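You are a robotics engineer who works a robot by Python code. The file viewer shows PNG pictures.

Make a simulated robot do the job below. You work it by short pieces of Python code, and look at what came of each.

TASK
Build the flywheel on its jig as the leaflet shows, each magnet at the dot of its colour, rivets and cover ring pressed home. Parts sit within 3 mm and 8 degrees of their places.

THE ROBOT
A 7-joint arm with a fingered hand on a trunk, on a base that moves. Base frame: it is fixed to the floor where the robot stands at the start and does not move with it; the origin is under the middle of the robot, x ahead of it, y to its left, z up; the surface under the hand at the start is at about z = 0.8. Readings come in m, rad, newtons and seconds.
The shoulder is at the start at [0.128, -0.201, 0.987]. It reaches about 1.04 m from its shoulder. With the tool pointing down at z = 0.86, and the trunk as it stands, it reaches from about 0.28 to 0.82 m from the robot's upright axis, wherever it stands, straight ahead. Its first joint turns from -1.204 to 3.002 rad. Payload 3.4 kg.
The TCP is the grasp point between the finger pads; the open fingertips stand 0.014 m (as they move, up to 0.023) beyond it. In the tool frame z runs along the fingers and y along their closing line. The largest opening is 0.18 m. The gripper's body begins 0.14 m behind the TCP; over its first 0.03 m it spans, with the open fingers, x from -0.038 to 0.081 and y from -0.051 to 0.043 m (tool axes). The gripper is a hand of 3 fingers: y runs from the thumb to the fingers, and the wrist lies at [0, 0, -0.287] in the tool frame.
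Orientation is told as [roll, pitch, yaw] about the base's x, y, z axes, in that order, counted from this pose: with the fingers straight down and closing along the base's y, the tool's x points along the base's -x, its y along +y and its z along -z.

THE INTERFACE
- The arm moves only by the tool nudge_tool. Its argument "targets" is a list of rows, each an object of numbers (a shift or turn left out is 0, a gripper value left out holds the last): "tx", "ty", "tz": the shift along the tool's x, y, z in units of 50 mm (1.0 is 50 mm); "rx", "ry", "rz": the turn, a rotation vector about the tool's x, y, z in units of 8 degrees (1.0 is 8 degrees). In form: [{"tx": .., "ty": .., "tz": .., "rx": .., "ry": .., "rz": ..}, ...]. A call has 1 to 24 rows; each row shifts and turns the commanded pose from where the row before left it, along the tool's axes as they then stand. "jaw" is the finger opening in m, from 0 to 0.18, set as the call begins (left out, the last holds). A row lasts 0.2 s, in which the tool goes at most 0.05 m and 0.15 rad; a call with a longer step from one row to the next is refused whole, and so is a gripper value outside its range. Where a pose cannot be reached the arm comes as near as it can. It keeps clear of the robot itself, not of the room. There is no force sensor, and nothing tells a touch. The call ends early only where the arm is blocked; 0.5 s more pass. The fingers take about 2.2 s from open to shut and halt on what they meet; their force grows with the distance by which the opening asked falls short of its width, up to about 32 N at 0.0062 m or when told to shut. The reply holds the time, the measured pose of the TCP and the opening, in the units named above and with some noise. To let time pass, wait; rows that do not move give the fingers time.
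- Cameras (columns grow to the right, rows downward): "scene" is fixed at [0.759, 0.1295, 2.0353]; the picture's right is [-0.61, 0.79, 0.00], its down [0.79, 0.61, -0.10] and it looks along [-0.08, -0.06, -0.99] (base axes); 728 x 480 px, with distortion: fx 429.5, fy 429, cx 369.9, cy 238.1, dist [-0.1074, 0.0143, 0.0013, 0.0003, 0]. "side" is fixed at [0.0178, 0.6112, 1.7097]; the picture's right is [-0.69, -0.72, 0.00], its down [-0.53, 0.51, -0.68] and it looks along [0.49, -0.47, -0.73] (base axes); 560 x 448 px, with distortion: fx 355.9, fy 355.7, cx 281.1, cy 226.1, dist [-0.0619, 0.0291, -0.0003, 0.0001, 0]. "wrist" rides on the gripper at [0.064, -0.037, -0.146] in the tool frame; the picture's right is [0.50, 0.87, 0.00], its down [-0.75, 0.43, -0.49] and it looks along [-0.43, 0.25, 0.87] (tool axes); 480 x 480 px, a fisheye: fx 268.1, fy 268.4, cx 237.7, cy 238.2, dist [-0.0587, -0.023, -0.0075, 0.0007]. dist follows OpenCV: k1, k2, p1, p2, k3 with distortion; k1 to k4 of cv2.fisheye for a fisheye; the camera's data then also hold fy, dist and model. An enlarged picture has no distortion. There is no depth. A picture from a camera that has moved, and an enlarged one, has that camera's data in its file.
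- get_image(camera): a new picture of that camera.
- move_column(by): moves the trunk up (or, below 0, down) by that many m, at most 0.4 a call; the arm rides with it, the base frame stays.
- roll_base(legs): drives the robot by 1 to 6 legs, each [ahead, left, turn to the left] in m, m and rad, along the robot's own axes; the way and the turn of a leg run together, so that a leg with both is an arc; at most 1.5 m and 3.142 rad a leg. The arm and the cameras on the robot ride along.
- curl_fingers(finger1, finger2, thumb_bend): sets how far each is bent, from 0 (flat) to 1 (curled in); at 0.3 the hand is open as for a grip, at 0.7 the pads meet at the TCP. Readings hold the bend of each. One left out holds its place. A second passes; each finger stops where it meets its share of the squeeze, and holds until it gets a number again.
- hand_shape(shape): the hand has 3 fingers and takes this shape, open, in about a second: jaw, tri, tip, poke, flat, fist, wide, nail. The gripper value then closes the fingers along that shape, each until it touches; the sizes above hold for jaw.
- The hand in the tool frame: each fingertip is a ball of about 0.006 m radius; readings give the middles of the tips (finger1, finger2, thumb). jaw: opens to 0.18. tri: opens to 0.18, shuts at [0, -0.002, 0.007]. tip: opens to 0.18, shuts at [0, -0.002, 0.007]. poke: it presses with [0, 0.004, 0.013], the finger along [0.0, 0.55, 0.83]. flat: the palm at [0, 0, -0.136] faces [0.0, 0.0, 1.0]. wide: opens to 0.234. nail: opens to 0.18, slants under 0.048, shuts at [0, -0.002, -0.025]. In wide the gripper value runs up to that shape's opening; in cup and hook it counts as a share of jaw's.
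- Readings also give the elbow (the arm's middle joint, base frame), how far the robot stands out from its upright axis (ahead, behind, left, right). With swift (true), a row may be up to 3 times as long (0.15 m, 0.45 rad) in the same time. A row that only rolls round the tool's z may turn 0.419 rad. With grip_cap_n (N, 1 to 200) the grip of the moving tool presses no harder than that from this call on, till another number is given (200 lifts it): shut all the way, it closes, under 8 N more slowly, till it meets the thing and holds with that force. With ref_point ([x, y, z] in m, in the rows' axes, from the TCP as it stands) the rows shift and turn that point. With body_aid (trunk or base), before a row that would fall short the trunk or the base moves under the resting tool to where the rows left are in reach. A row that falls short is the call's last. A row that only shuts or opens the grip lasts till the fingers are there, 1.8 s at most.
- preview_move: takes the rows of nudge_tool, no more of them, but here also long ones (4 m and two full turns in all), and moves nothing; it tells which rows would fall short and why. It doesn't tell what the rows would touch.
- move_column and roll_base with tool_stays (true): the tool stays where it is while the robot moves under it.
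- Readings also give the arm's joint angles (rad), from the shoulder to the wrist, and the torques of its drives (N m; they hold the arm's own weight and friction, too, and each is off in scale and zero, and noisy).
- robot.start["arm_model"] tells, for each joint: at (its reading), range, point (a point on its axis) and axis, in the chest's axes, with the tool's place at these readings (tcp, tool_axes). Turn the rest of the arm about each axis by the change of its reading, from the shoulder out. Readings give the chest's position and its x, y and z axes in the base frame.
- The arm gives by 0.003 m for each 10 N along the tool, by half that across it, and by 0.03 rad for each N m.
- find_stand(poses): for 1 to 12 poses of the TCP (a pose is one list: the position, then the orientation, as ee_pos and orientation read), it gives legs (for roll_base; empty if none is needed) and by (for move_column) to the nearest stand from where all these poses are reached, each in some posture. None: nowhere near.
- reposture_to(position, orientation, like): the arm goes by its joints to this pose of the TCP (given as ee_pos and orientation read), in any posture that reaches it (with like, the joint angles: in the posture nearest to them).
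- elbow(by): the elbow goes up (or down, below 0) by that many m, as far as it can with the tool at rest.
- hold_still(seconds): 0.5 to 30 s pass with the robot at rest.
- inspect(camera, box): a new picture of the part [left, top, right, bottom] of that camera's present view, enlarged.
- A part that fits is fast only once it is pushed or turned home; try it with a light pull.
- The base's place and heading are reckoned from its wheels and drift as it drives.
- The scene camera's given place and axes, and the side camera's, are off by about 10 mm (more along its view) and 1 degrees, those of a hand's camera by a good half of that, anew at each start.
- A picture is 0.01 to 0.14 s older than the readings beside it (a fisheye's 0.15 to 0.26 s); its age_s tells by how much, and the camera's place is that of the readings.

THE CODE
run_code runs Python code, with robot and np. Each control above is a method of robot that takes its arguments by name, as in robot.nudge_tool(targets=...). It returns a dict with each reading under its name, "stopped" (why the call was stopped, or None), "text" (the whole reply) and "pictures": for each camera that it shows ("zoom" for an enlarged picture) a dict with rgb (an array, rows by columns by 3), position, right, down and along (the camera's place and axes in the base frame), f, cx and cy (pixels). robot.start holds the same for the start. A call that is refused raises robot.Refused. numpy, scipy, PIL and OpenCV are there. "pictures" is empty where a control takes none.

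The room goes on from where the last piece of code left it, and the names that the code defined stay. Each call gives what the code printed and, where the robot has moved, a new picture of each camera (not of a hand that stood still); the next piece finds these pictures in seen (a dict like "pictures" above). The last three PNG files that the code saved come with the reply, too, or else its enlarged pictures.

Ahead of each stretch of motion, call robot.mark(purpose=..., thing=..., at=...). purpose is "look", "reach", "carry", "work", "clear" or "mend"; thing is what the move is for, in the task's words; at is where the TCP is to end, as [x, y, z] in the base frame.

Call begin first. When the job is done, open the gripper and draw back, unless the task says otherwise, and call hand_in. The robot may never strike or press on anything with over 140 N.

Request:
begin()

```text
The code runs in /workdir/runs/start0.
clock: 0.0
ee_pos: [0.4901, -0.19, 1.0617]
orientation: [-0.001, 0.004, 0.0]
gripper_width: 0.1802
shape: jaw
bend: [0.3, 0.3, 0.3]
fingertips: [[0.0838, 0.0482, 0.0069], [-0.083, 0.0482, 0.0071], [0.0004, -0.0958, 0.0073]]
joint angles: [2.73, 0.824, -1.646, 1.649, -0.97, 2.011, 2.512]
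joint torques: [16.2, -6.67, 7.2, -4.01, 0.71, 0.21, 0.02]
elbow: [0.3295, -0.4614, 1.1869]
trunk travel left (down, up): [-0.1, 0.442]
robot x, y, heading: [0.0023, 0.0014, 0.001]
stands out: [0.599, 0.256, 0.238, 0.541]
chest position: [0.1146, -0.0037, 0.9931]
chest axes: [[0.9296, 0.0016, -0.3686], [0.0, 1.0, 0.0044], [0.3686, -0.0041, 0.9296]]
at 0 s; pictures: scene, wrist, side
```

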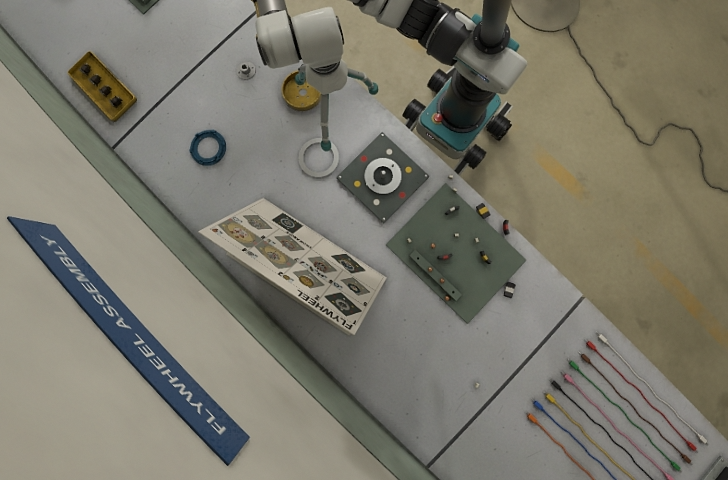

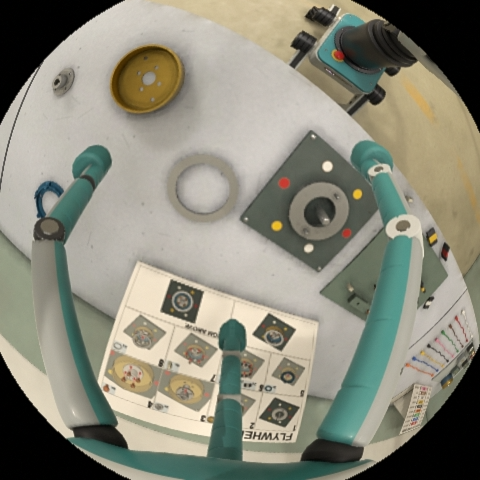

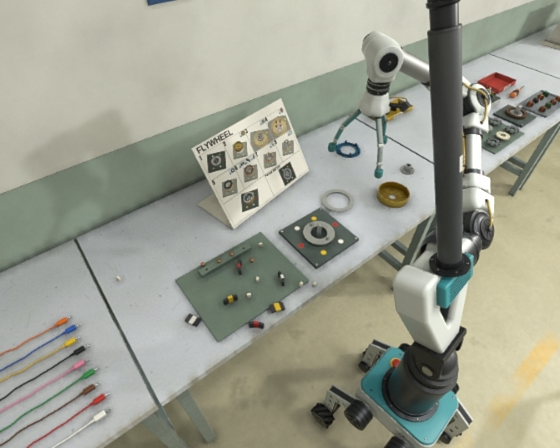

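```python
import numpy as np, cv2
from PIL import Image
print(robot.start.keys())
print(robot.start['arm_model'])
def zoom(cam, box, name):
    r = robot.inspect(camera=cam, box=box)
    p = r['pictures']['zoom']
    Image.fromarray(p['rgb']).save(name)
    print(name, p['rgb'].shape, {k:v for k,v in p.items() if k!='rgb'})
    return p
z1=zoom('scene',[195,190,395,340],'z1.png')
z2=zoom('side',[185,92,315,232],'z2.png')
z3=zoom('wrist',[95,255,325,450],'z3.png')
```

```text
dict_keys(['stopped', 'text', 'clock', 'ee_pos', 'orientation', 'gripper_width', 'shape', 'bend', 'fingertips', 'joint angles', 'joint torques', 'elbow', 'trunk travel left (down, up)', 'robot x, y, heading', 'stands out', 'chest position', 'chest axes', 'pictures', 'arm_model'])
{'at': [2.729, 0.82345, -1.64637, 1.64934, -0.97075, 2.0101, 2.51223], 'range': [[-1.15192, 2.96706], [-0.40143, 2.56563], [-2.56563, 2.56563], [0.03491, 2.51327], [-2.86234, 2.86234], [-2.00713, 2.00713], [-3.00197, 3.00197]], 'point': [[0.0149, -0.1217, -0.0002], [0.0148, -0.1966, 0.0001], [0.0458, -0.2811, 0.0725], [0.1296, -0.4562, 0.2619], [0.1776, -0.3944, 0.3504], [0.2096, -0.1778, 0.472], [0.2301, -0.1782, 0.421]], 'axis': [[-0.0016, -1.0, 0.0041], [0.918, -0.0031, -0.3965], [0.2683, -0.7313, 0.627], [-0.8933, 0.0546, 0.446], [0.3383, 0.7351, 0.5876], [-0.7486, 0.5886, -0.3053], [0.3722, -0.0081, -0.9281]], 'slides': [False, False, False, False, False, False, False], 'tcp': [0.3165, -0.1801, 0.2055], 'tool_axes': [[-0.9282, -0.0001, -0.3722], [0.0029, 1.0, -0.0075], [0.3722, -0.0081, -0.9281]]}
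z1.png (479, 728, 3) {'position': array([0.759 , 0.1295, 2.0353]), 'right': array([-0.6137,  0.7896,  0.    ]), 'down': array([ 0.7855,  0.6105, -0.1019]), 'along': array([-0.0804, -0.0625, -0.9948]), 'f': 1338.3, 'cx': 603.8, 'cy': 153.5, 'age_s': 0.04}
z2.png (445, 560, 3) {'position': array([0.0178, 0.6112, 1.7097]), 'right': array([-0.6932, -0.7207,  0.    ]), 'down': array([-0.5283,  0.5081, -0.6802]), 'along': array([ 0.4902, -0.4715, -0.733 ]), 'f': 1118.2, 'cx': 379.1, 'cy': 426.7, 'age_s': 0.045}
z3.png (480, 480, 3) {'position': array([ 0.4256, -0.2278,  1.208 ]), 'right': array([-0.5005,  0.8658,  0.0031]), 'down': array([0.754 , 0.434 , 0.4931]), 'along': array([ 0.4256,  0.2491, -0.87  ]), 'f': 318.4, 'cx': 320.9, 'cy': -8.3, 'age_s': 0.212}
at 0 s; pictures: z1.png, z2.png, z3.png
```

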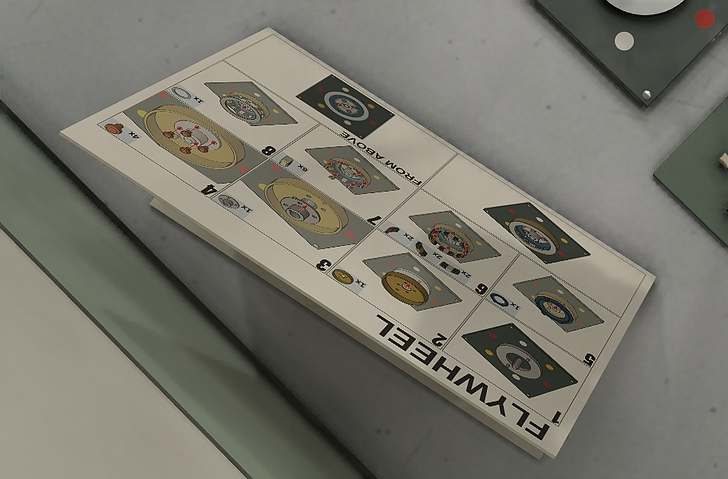

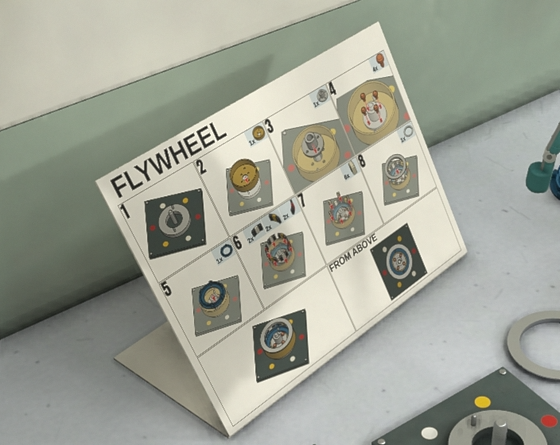

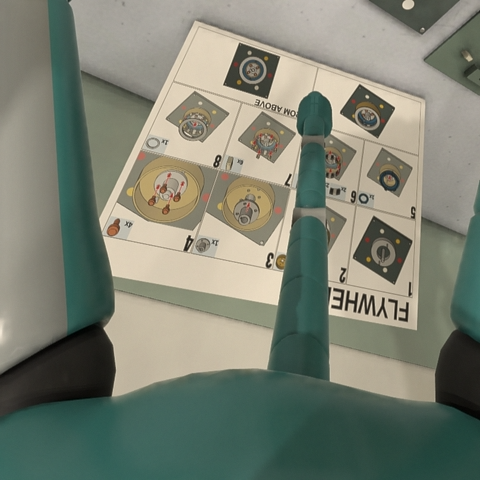

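```python
def zoomv(cam, box, name, rot=0, sc=1.5):
    r = robot.inspect(camera=cam, box=box)
    p = r['pictures']['zoom']
    im=Image.fromarray(p['rgb'])
    if rot: im=im.rotate(rot,expand=True,resample=Image.BICUBIC)
    if sc!=1: im=im.resize((int(im.width*sc),int(im.height*sc)),Image.LANCZOS)
    im.save(name)
    return p
a=zoomv('wrist',[100,335,180,415],'z1.png',180,2)
a=zoomv('wrist',[150,335,230,415],'z2.png',180,2)
a=zoomv('wrist',[135,270,215,350],'z3.png',180,2)
```

```text
at 0 s; pictures: z1.png, z2.png, z3.png
```

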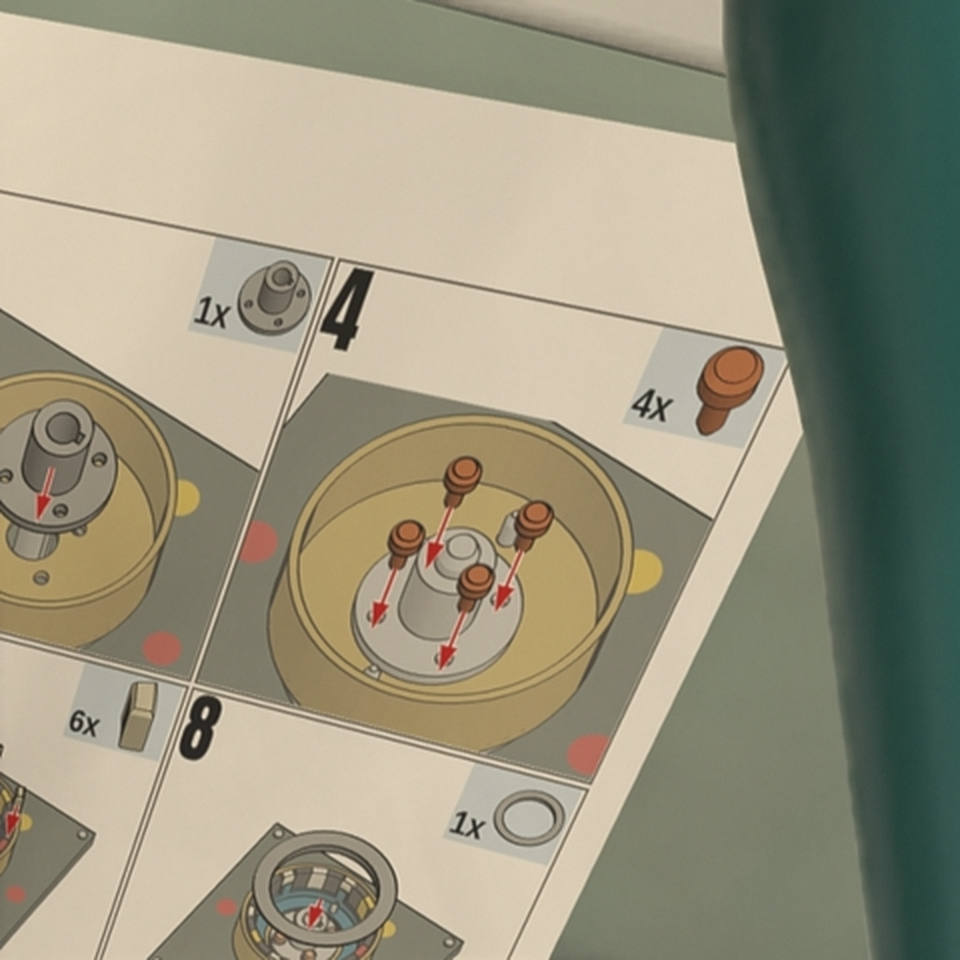

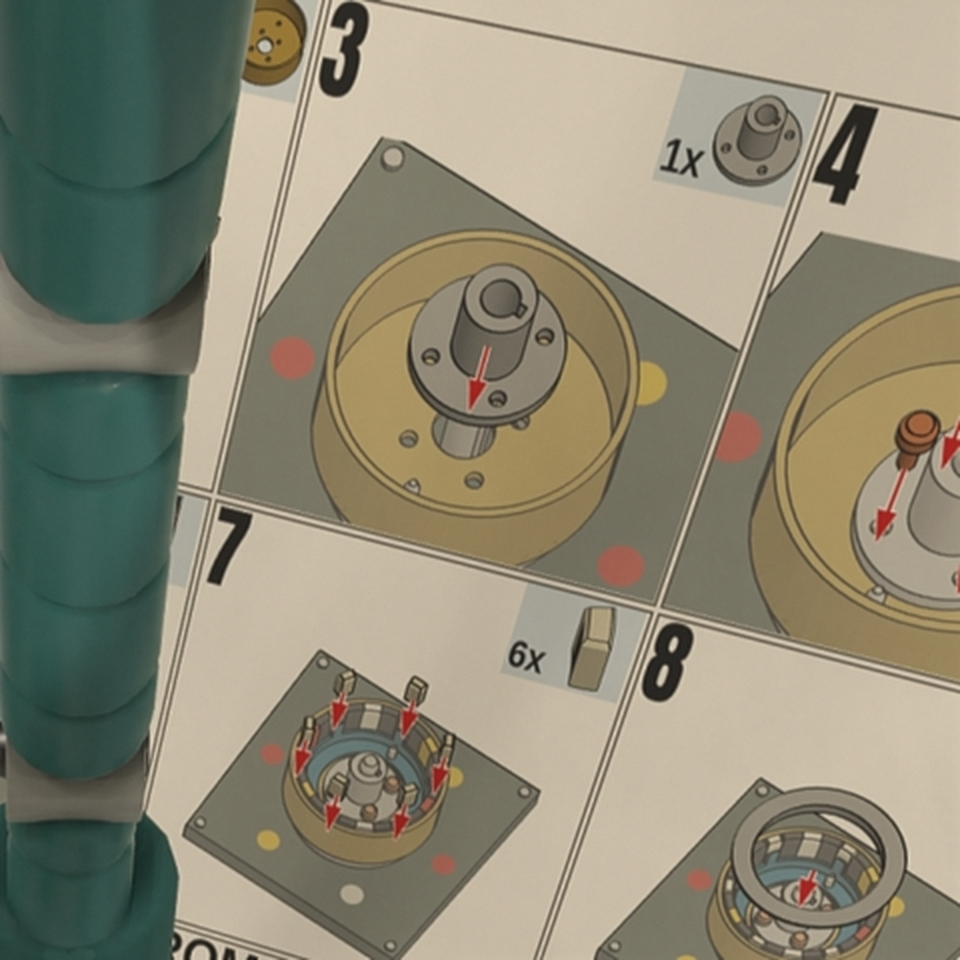

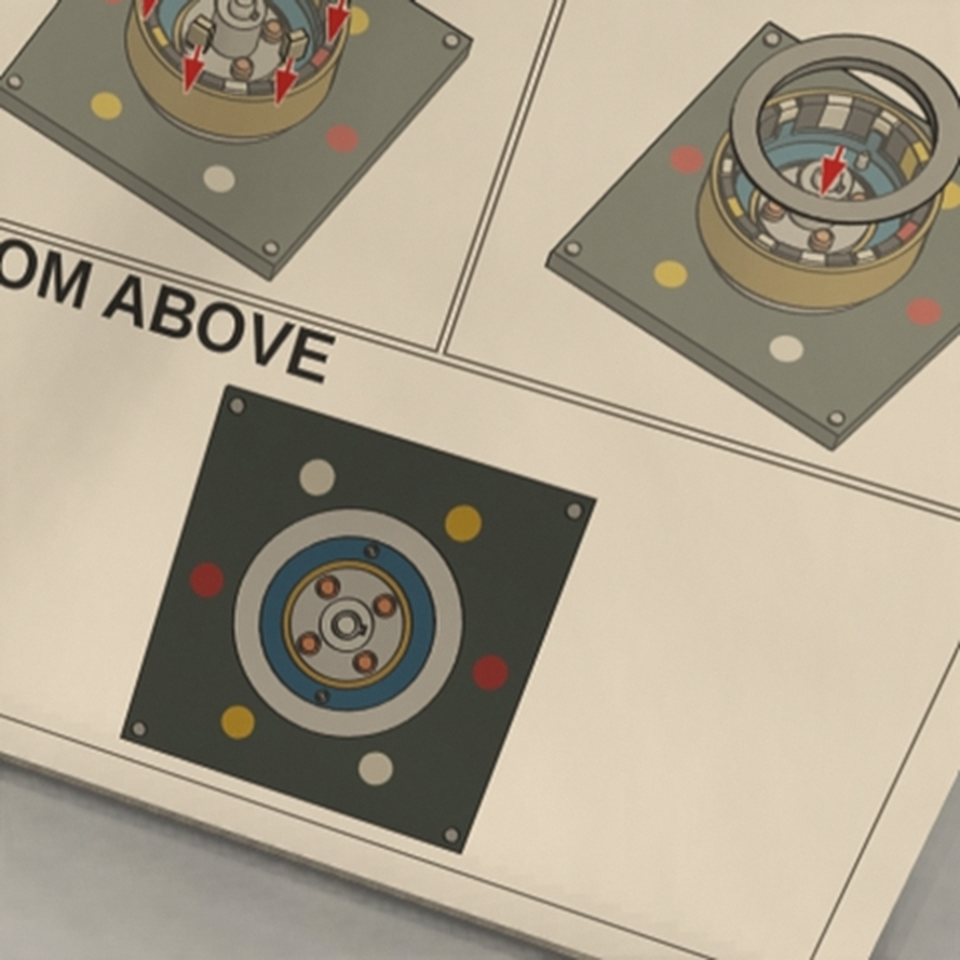

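```python
a=zoomv('wrist',[232,345,312,425],'z1.png',180,2)
a=zoomv('scene',[265,245,386,325],'z2.png',180+35,1.6)
a=zoomv('wrist',[235,300,315,380],'z3.png',180,2)
```

```text
at 0 s; pictures: z1.png, z2.png, z3.png
```

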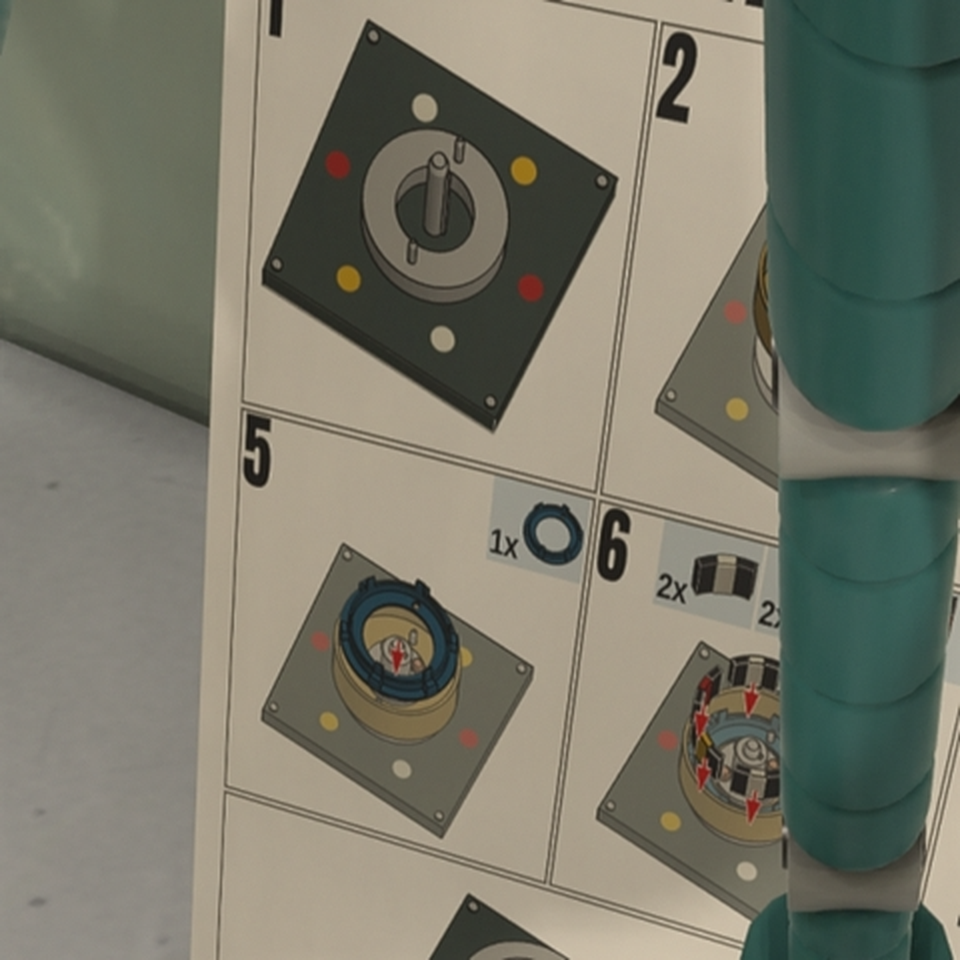

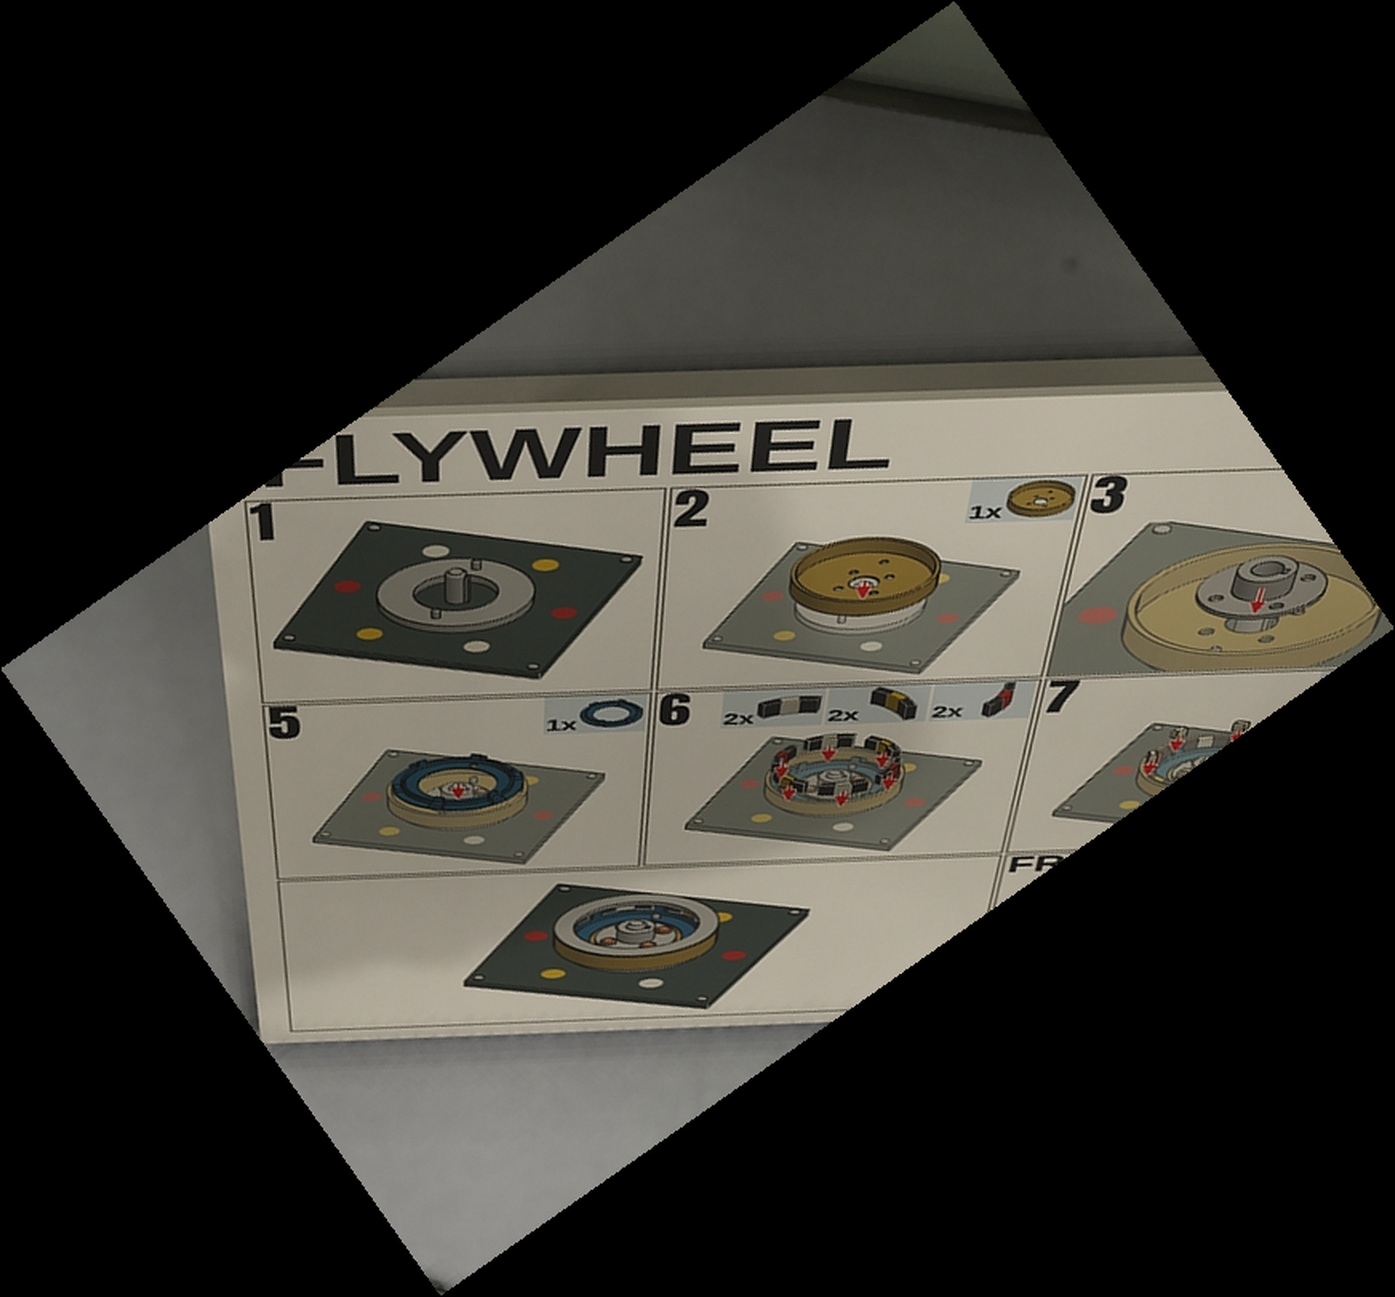

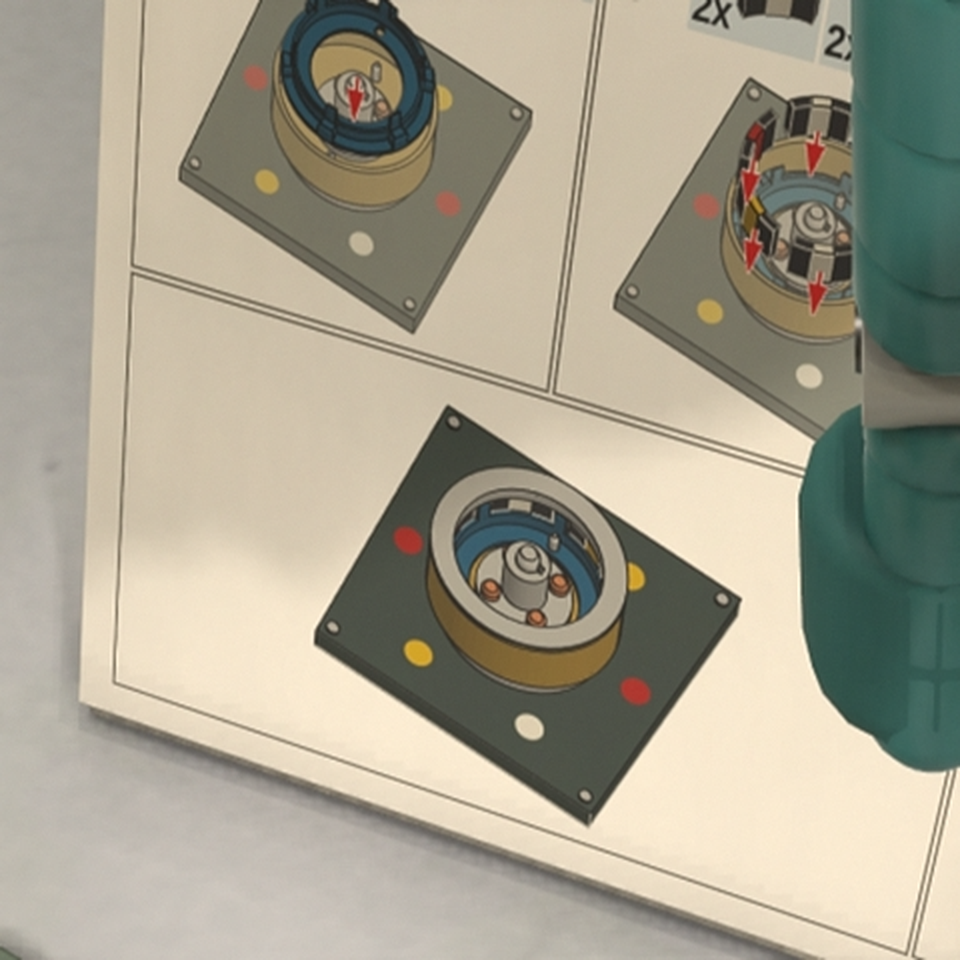

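```python
a=zoomv('wrist',[270,160,370,260],'z1.png',0,2)
a=zoomv('wrist',[100,35,195,130],'z2.png',0,2)
a=zoomv('scene',[385,170,565,330],'z3.png',0,1.8)
```

```text
at 0 s; pictures: z1.png, z2.png, z3.png
```

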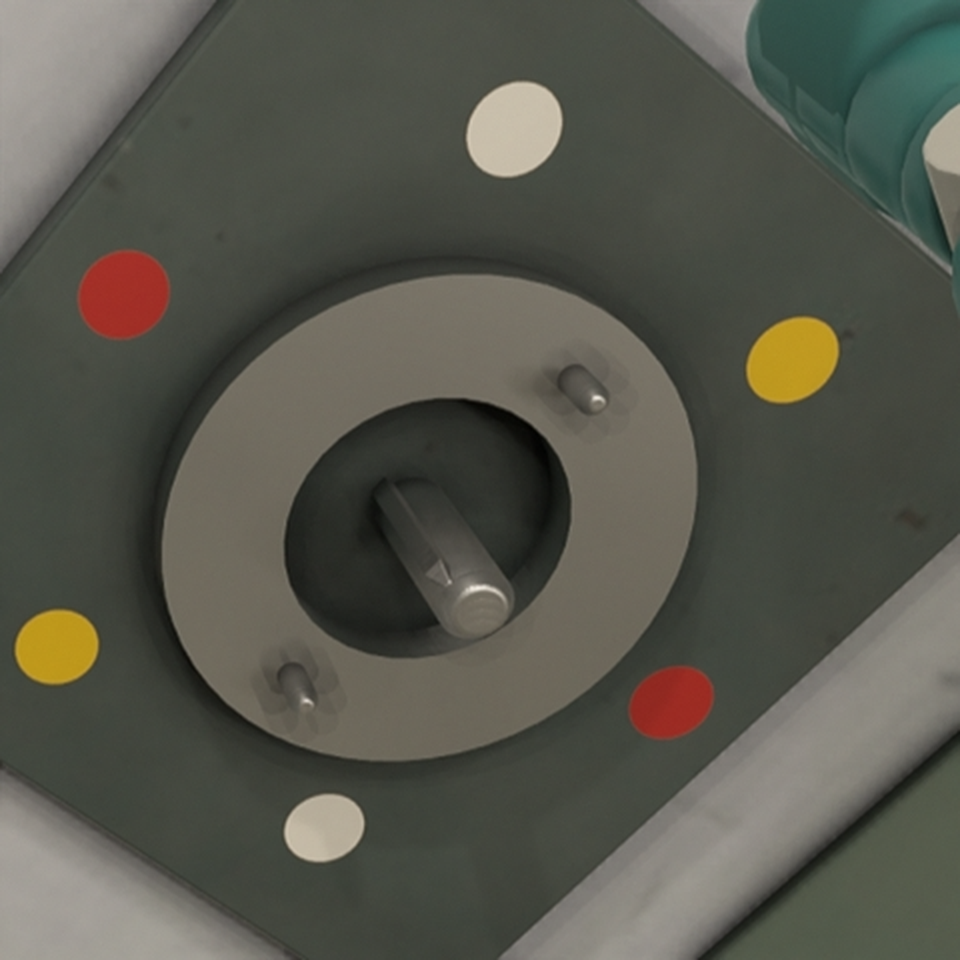

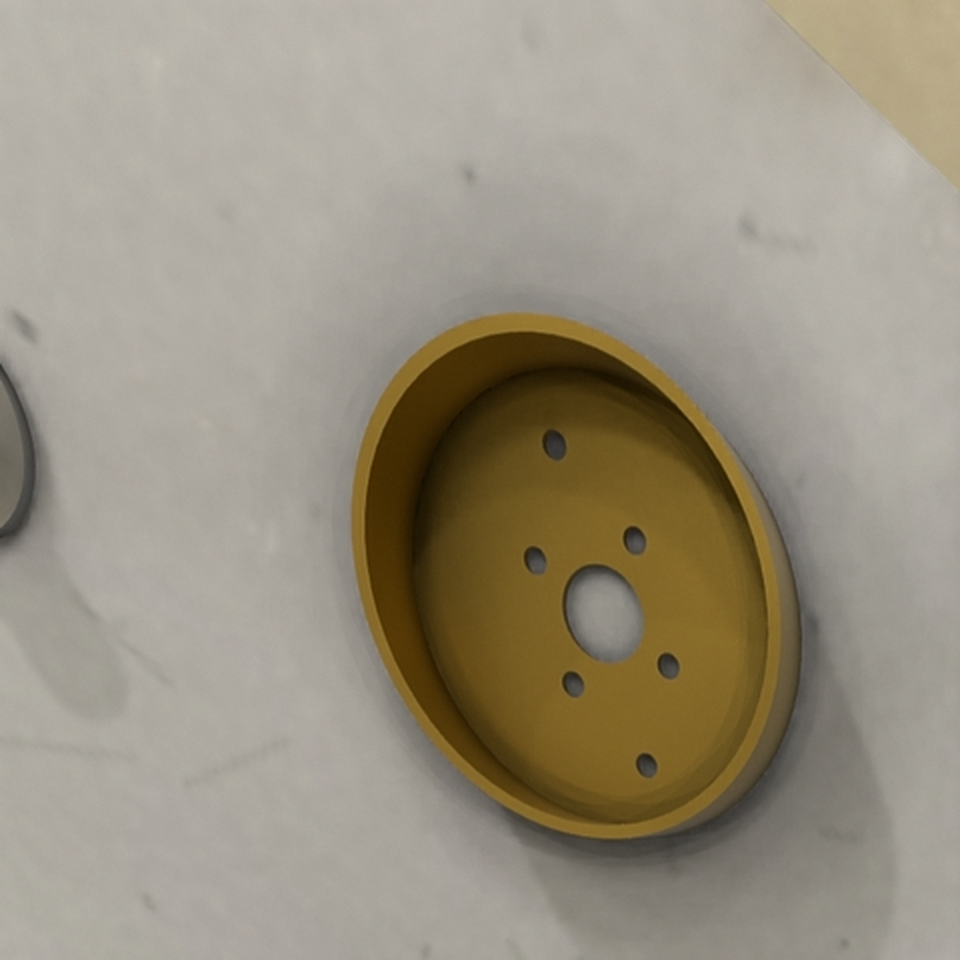

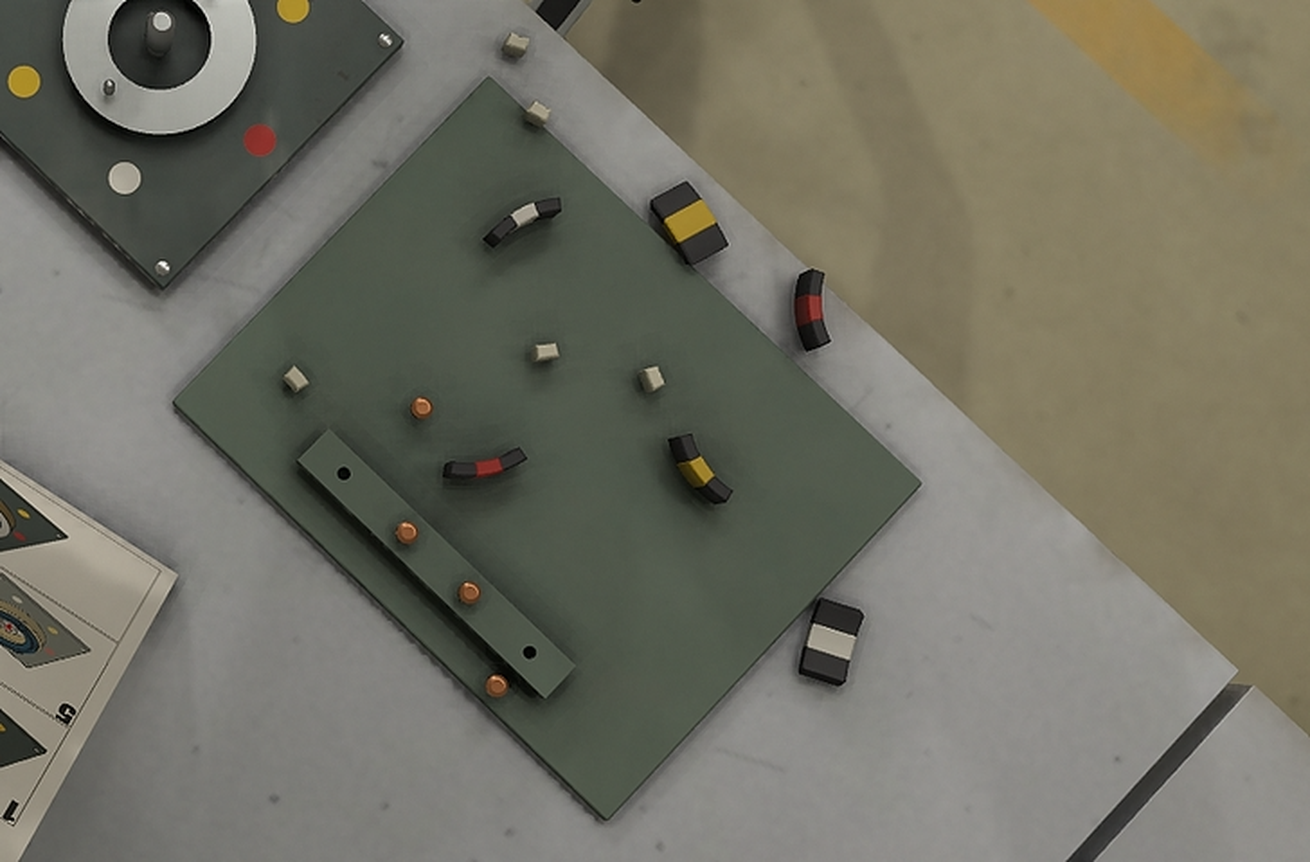

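```python
a=zoomv('scene',[400,225,500,305],'z1.png',0,1.8)
a=zoomv('side',[175,235,325,345],'z2.png',0,2.4)
a=zoomv('scene',[430,165,540,245],'z3.png',0,1.8)
```

```text
at 0 s; pictures: z1.png, z2.png, z3.png
```

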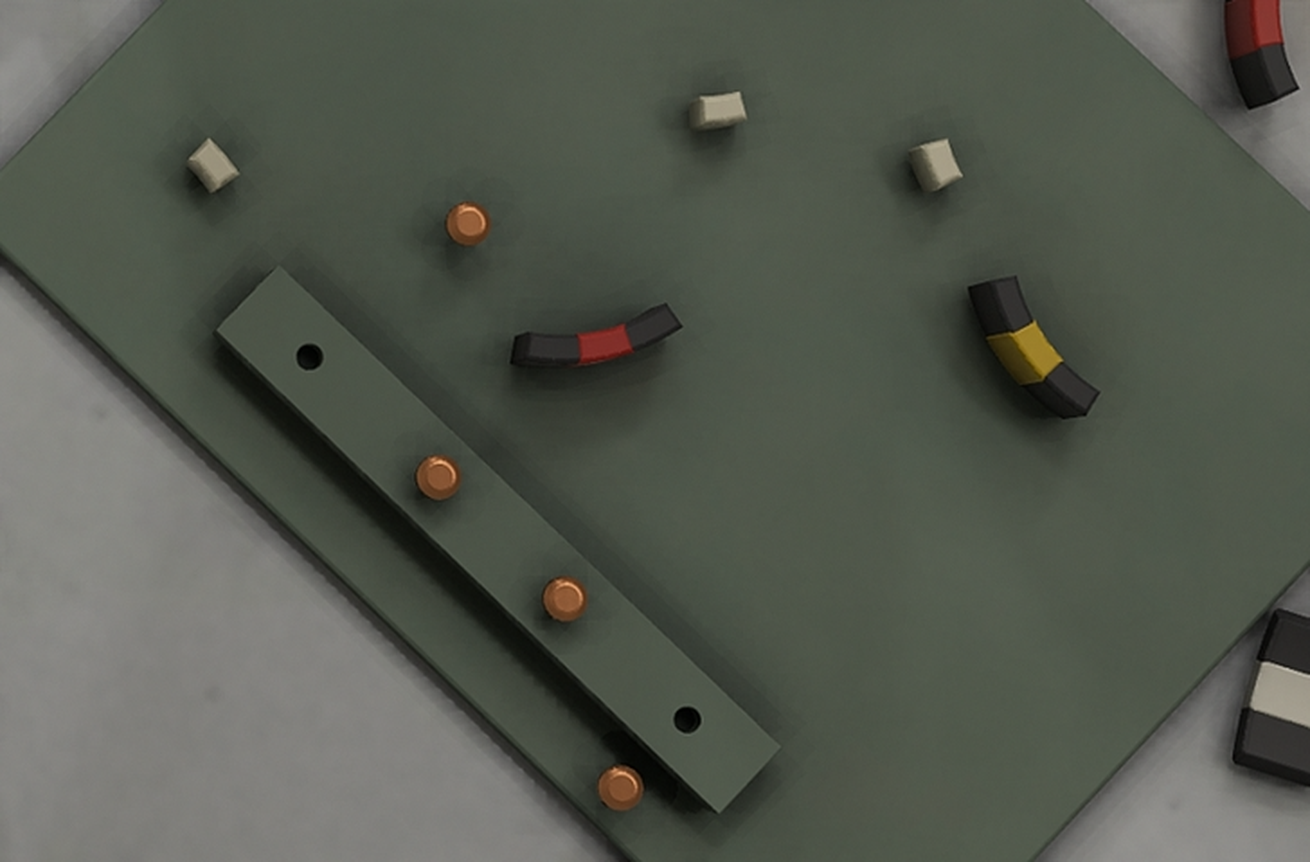

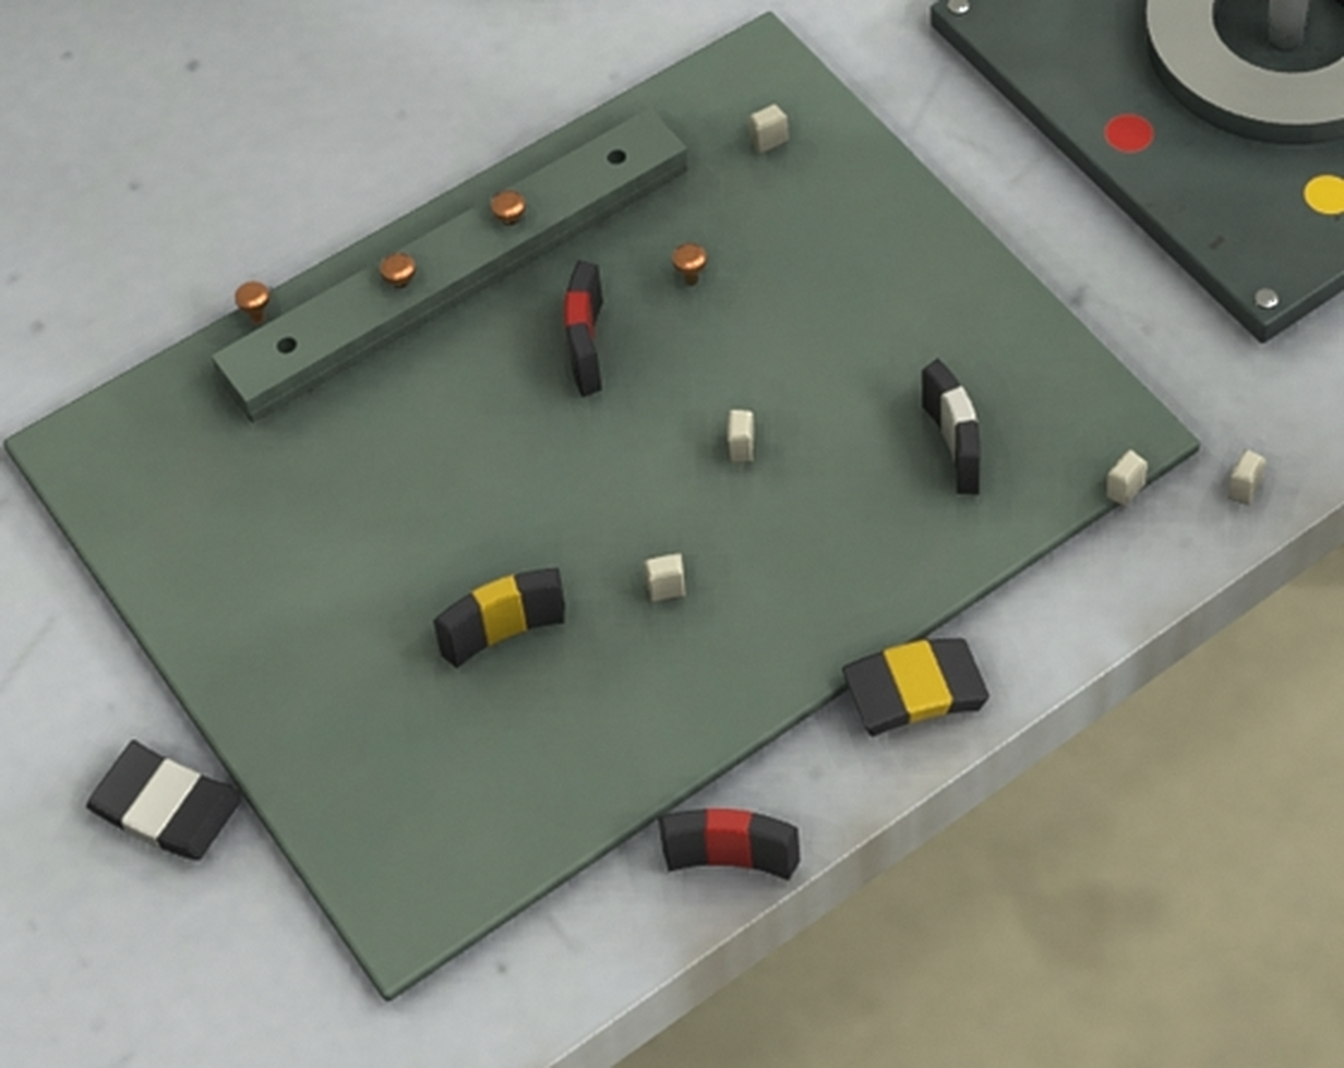

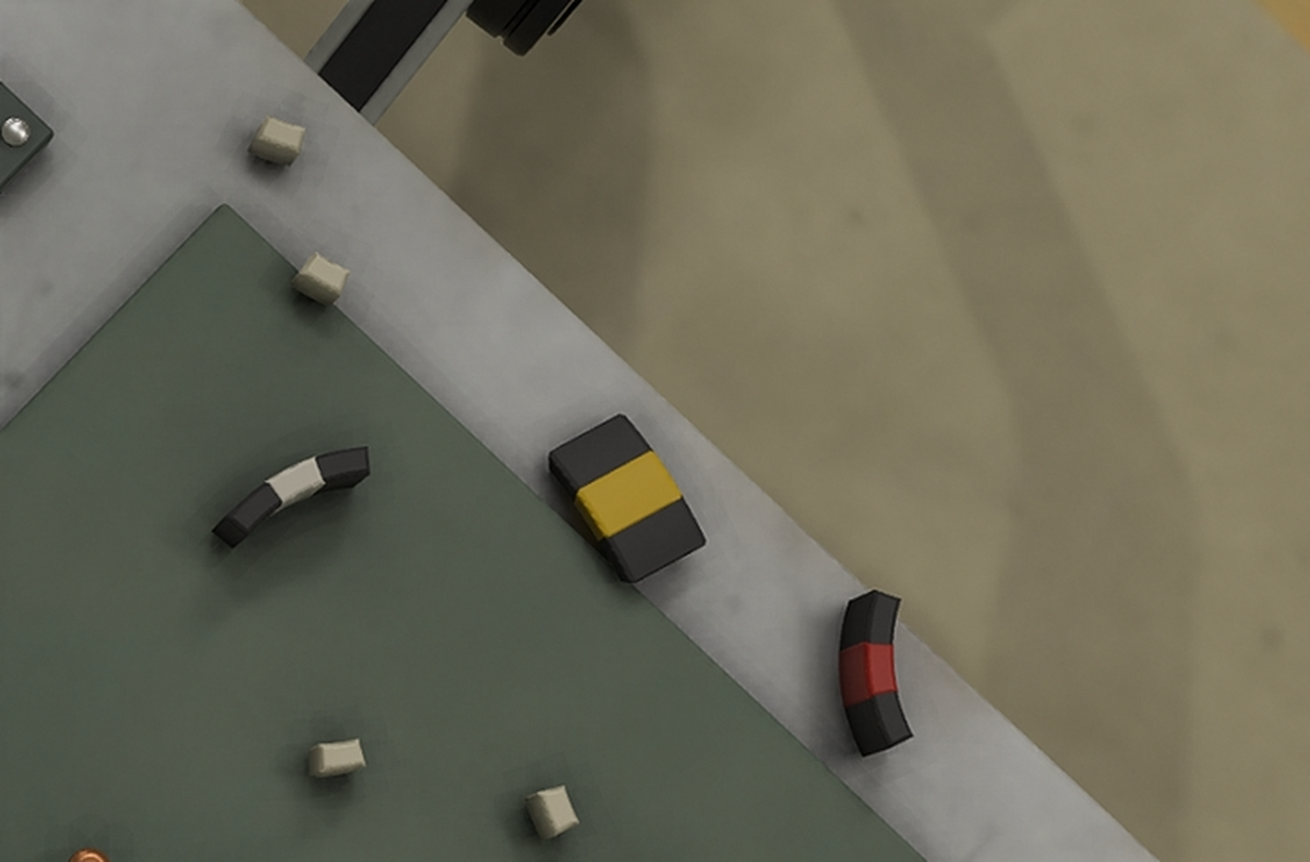

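```python
a=zoomv('scene',[180,50,300,175],'z1.png',0,2)
a=zoomv('scene',[440,350,520,410],'z2.png',0,1)
a=zoomv('side',[315,125,435,221],'z3.png',0,2.2)
```

```text
at 0 s; pictures: z1.png, z2.png, z3.png
```

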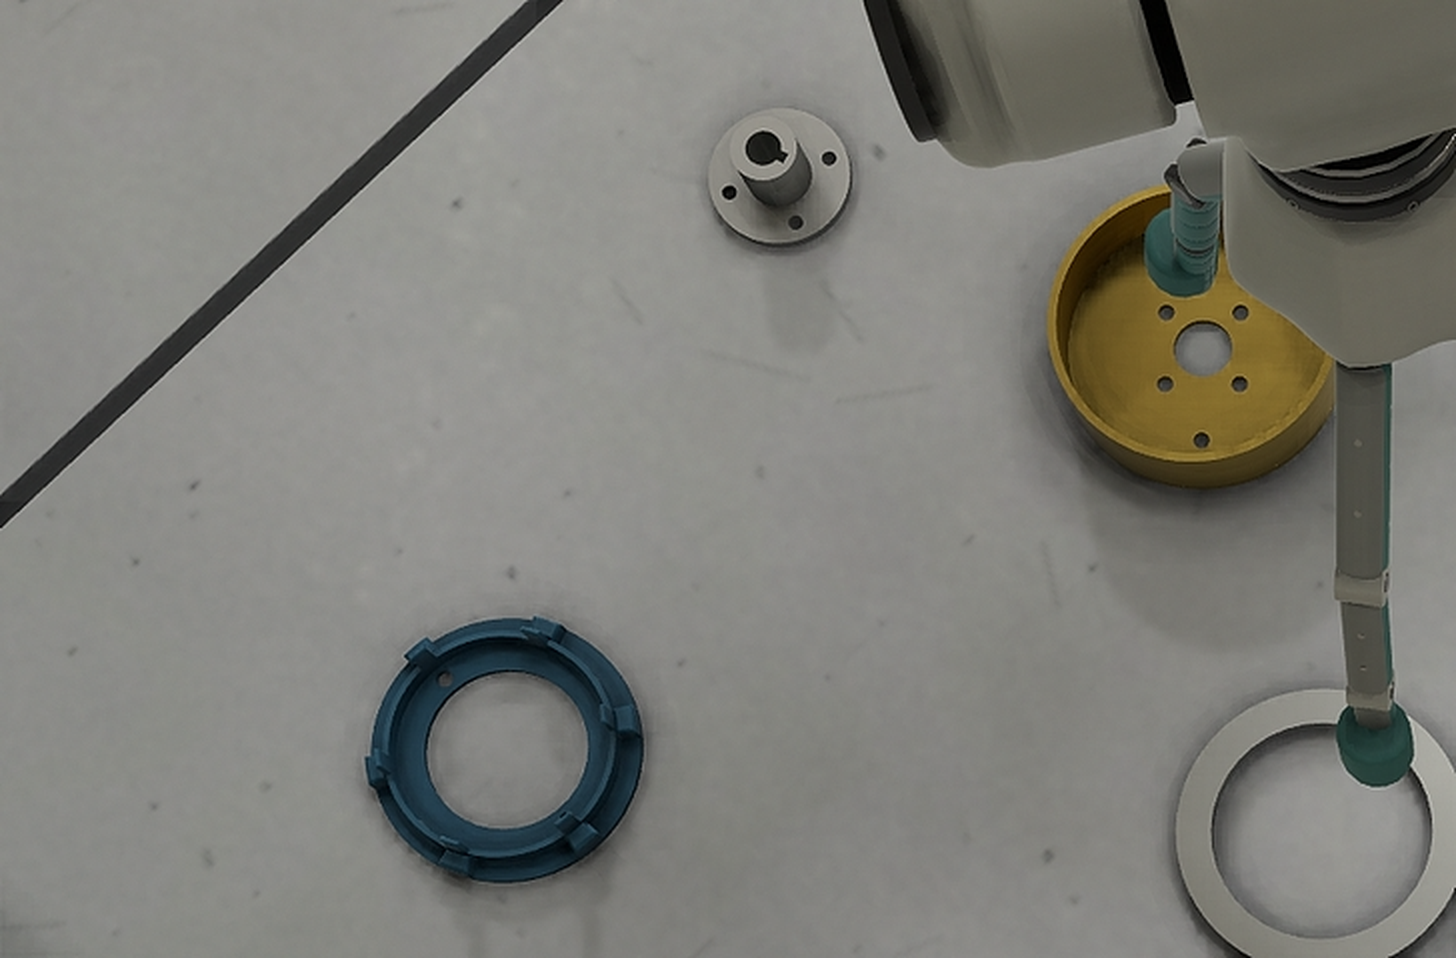

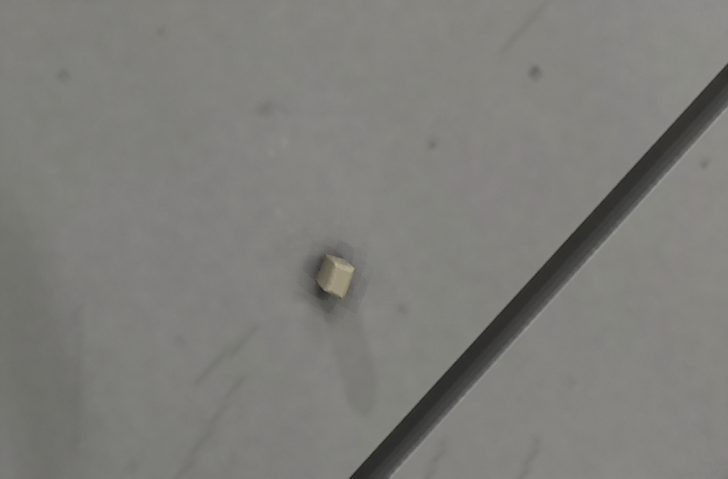

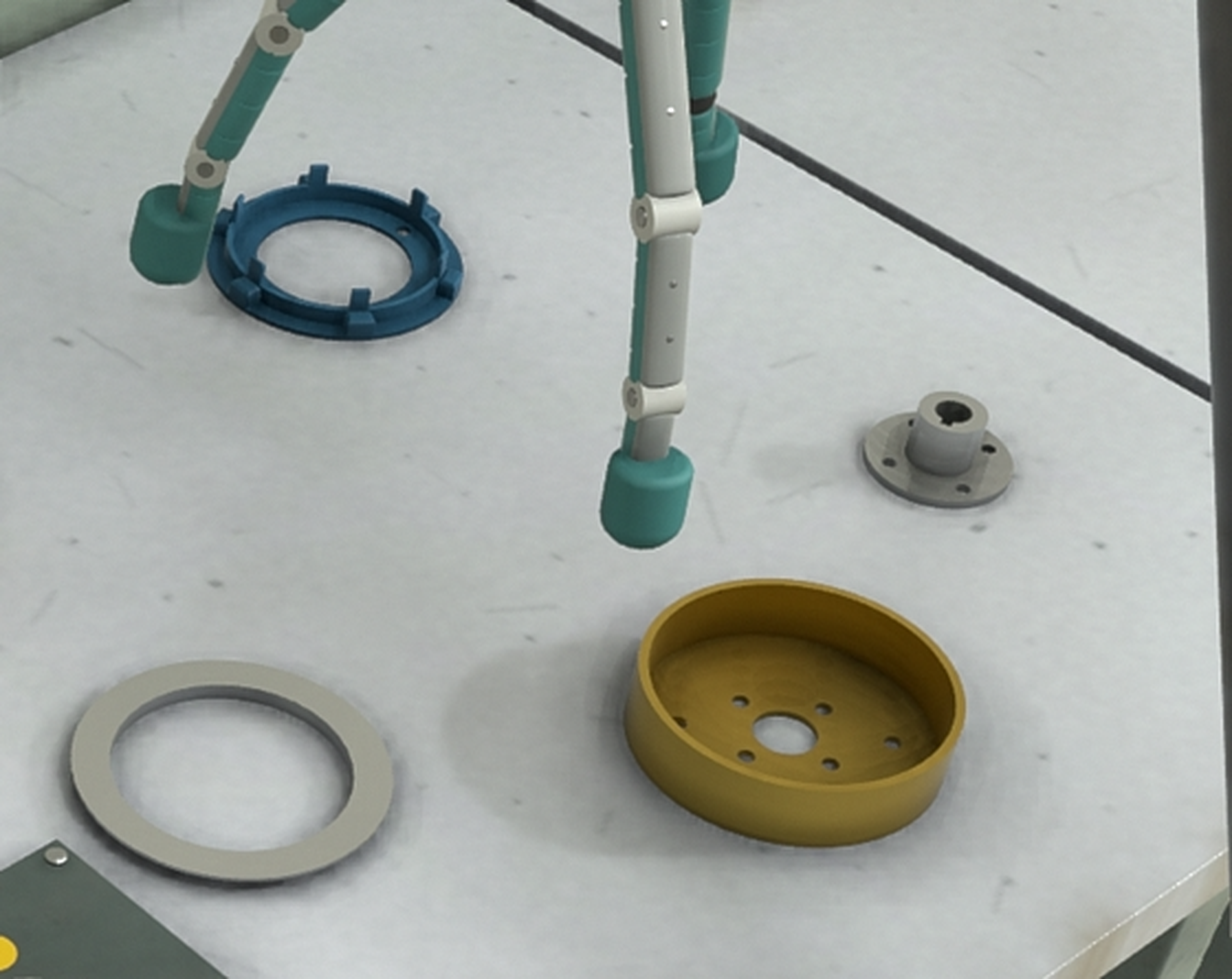

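```python
a=zoomv('side',[315,95,408,185],'z1.png',0,2)
a=zoomv('scene',[280,55,400,165],'z2.png',0,1.6)
a=zoomv('wrist',[190,290,280,380],'z3.png',0,1.5)
print(robot.start['text'])
for k,v in robot.start['pictures'].items(): print(k,{a:b for a,b in v.items() if a!='rgb'})
```

```text
clock: 0.0
ee_pos: [0.4901, -0.19, 1.0617]
orientation: [-0.001, 0.004, 0.0]
gripper_width: 0.1802
shape: jaw
bend: [0.3, 0.3, 0.3]
fingertips: [[0.0838, 0.0482, 0.0069], [-0.083, 0.0482, 0.0071], [0.0004, -0.0958, 0.0073]]
joint angles: [2.73, 0.824, -1.646, 1.649, -0.97, 2.011, 2.512]
joint torques: [16.2, -6.67, 7.2, -4.01, 0.71, 0.21, 0.02]
elbow: [0.3295, -0.4614, 1.1869]
trunk travel left (down, up): [-0.1, 0.442]
robot x, y, heading: [0.0023, 0.0014, 0.001]
stands out: [0.599, 0.256, 0.238, 0.541]
chest position: [0.1146, -0.0037, 0.9931]
chest axes: [[0.9296, 0.0016, -0.3686], [0.0, 1.0, 0.0044], [0.3686, -0.0041, 0.9296]]
scene {'position': array([0.759 , 0.1295, 2.0353]), 'right': array([-0.6137,  0.7896,  0.    ]), 'down': array([ 0.7855,  0.6105, -0.1019]), 'along': array([-0.0804, -0.0625, -0.9948]), 'f': 429.5, 'cx': 369.9, 'cy': 238.1, 'fy': 429.0, 'dist': array([-0.1074,  0.0143,  0.0013,  0.0003,  0.    ]), 'model': 'radial', 'age_s': 0.04}
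wrist {'position': array([ 0.4256, -0.2278,  1.208 ]), 'right': array([-0.5005,  0.8658,  0.0031]), 'down': array([0.754 , 0.434 , 0.4931]), 'along': array([ 0.4256,  0.2491, -0.87  ]), 'f': 268.1, 'cx': 237.7, 'cy': 238.2, 'fy': 268.4, 'dist': array([-0.0587, -0.023 , -0.0075,  0.0007]), 'model': 'fisheye', 'age_s': 0.212}
side {'position': array([0.0178, 0.6112, 1.7097]), 'right': array([-0.6932, -0.7207,  0.    ]), 'down': array([-0.5283,  0.5081, -0.6802]), 'along': array([ 0.4902, -0.4715, -0.733 ]), 'f': 355.9, 'cx': 281.1, 'cy': 226.1, 'fy': 355.7, 'dist': array([-0.0619,  0.0291, -0.0003,  0.0001,  0.    ]), 'model': 'radial', 'age_s': 0.045}
at 0 s; pictures: z1.png, z2.png, z3.png
```

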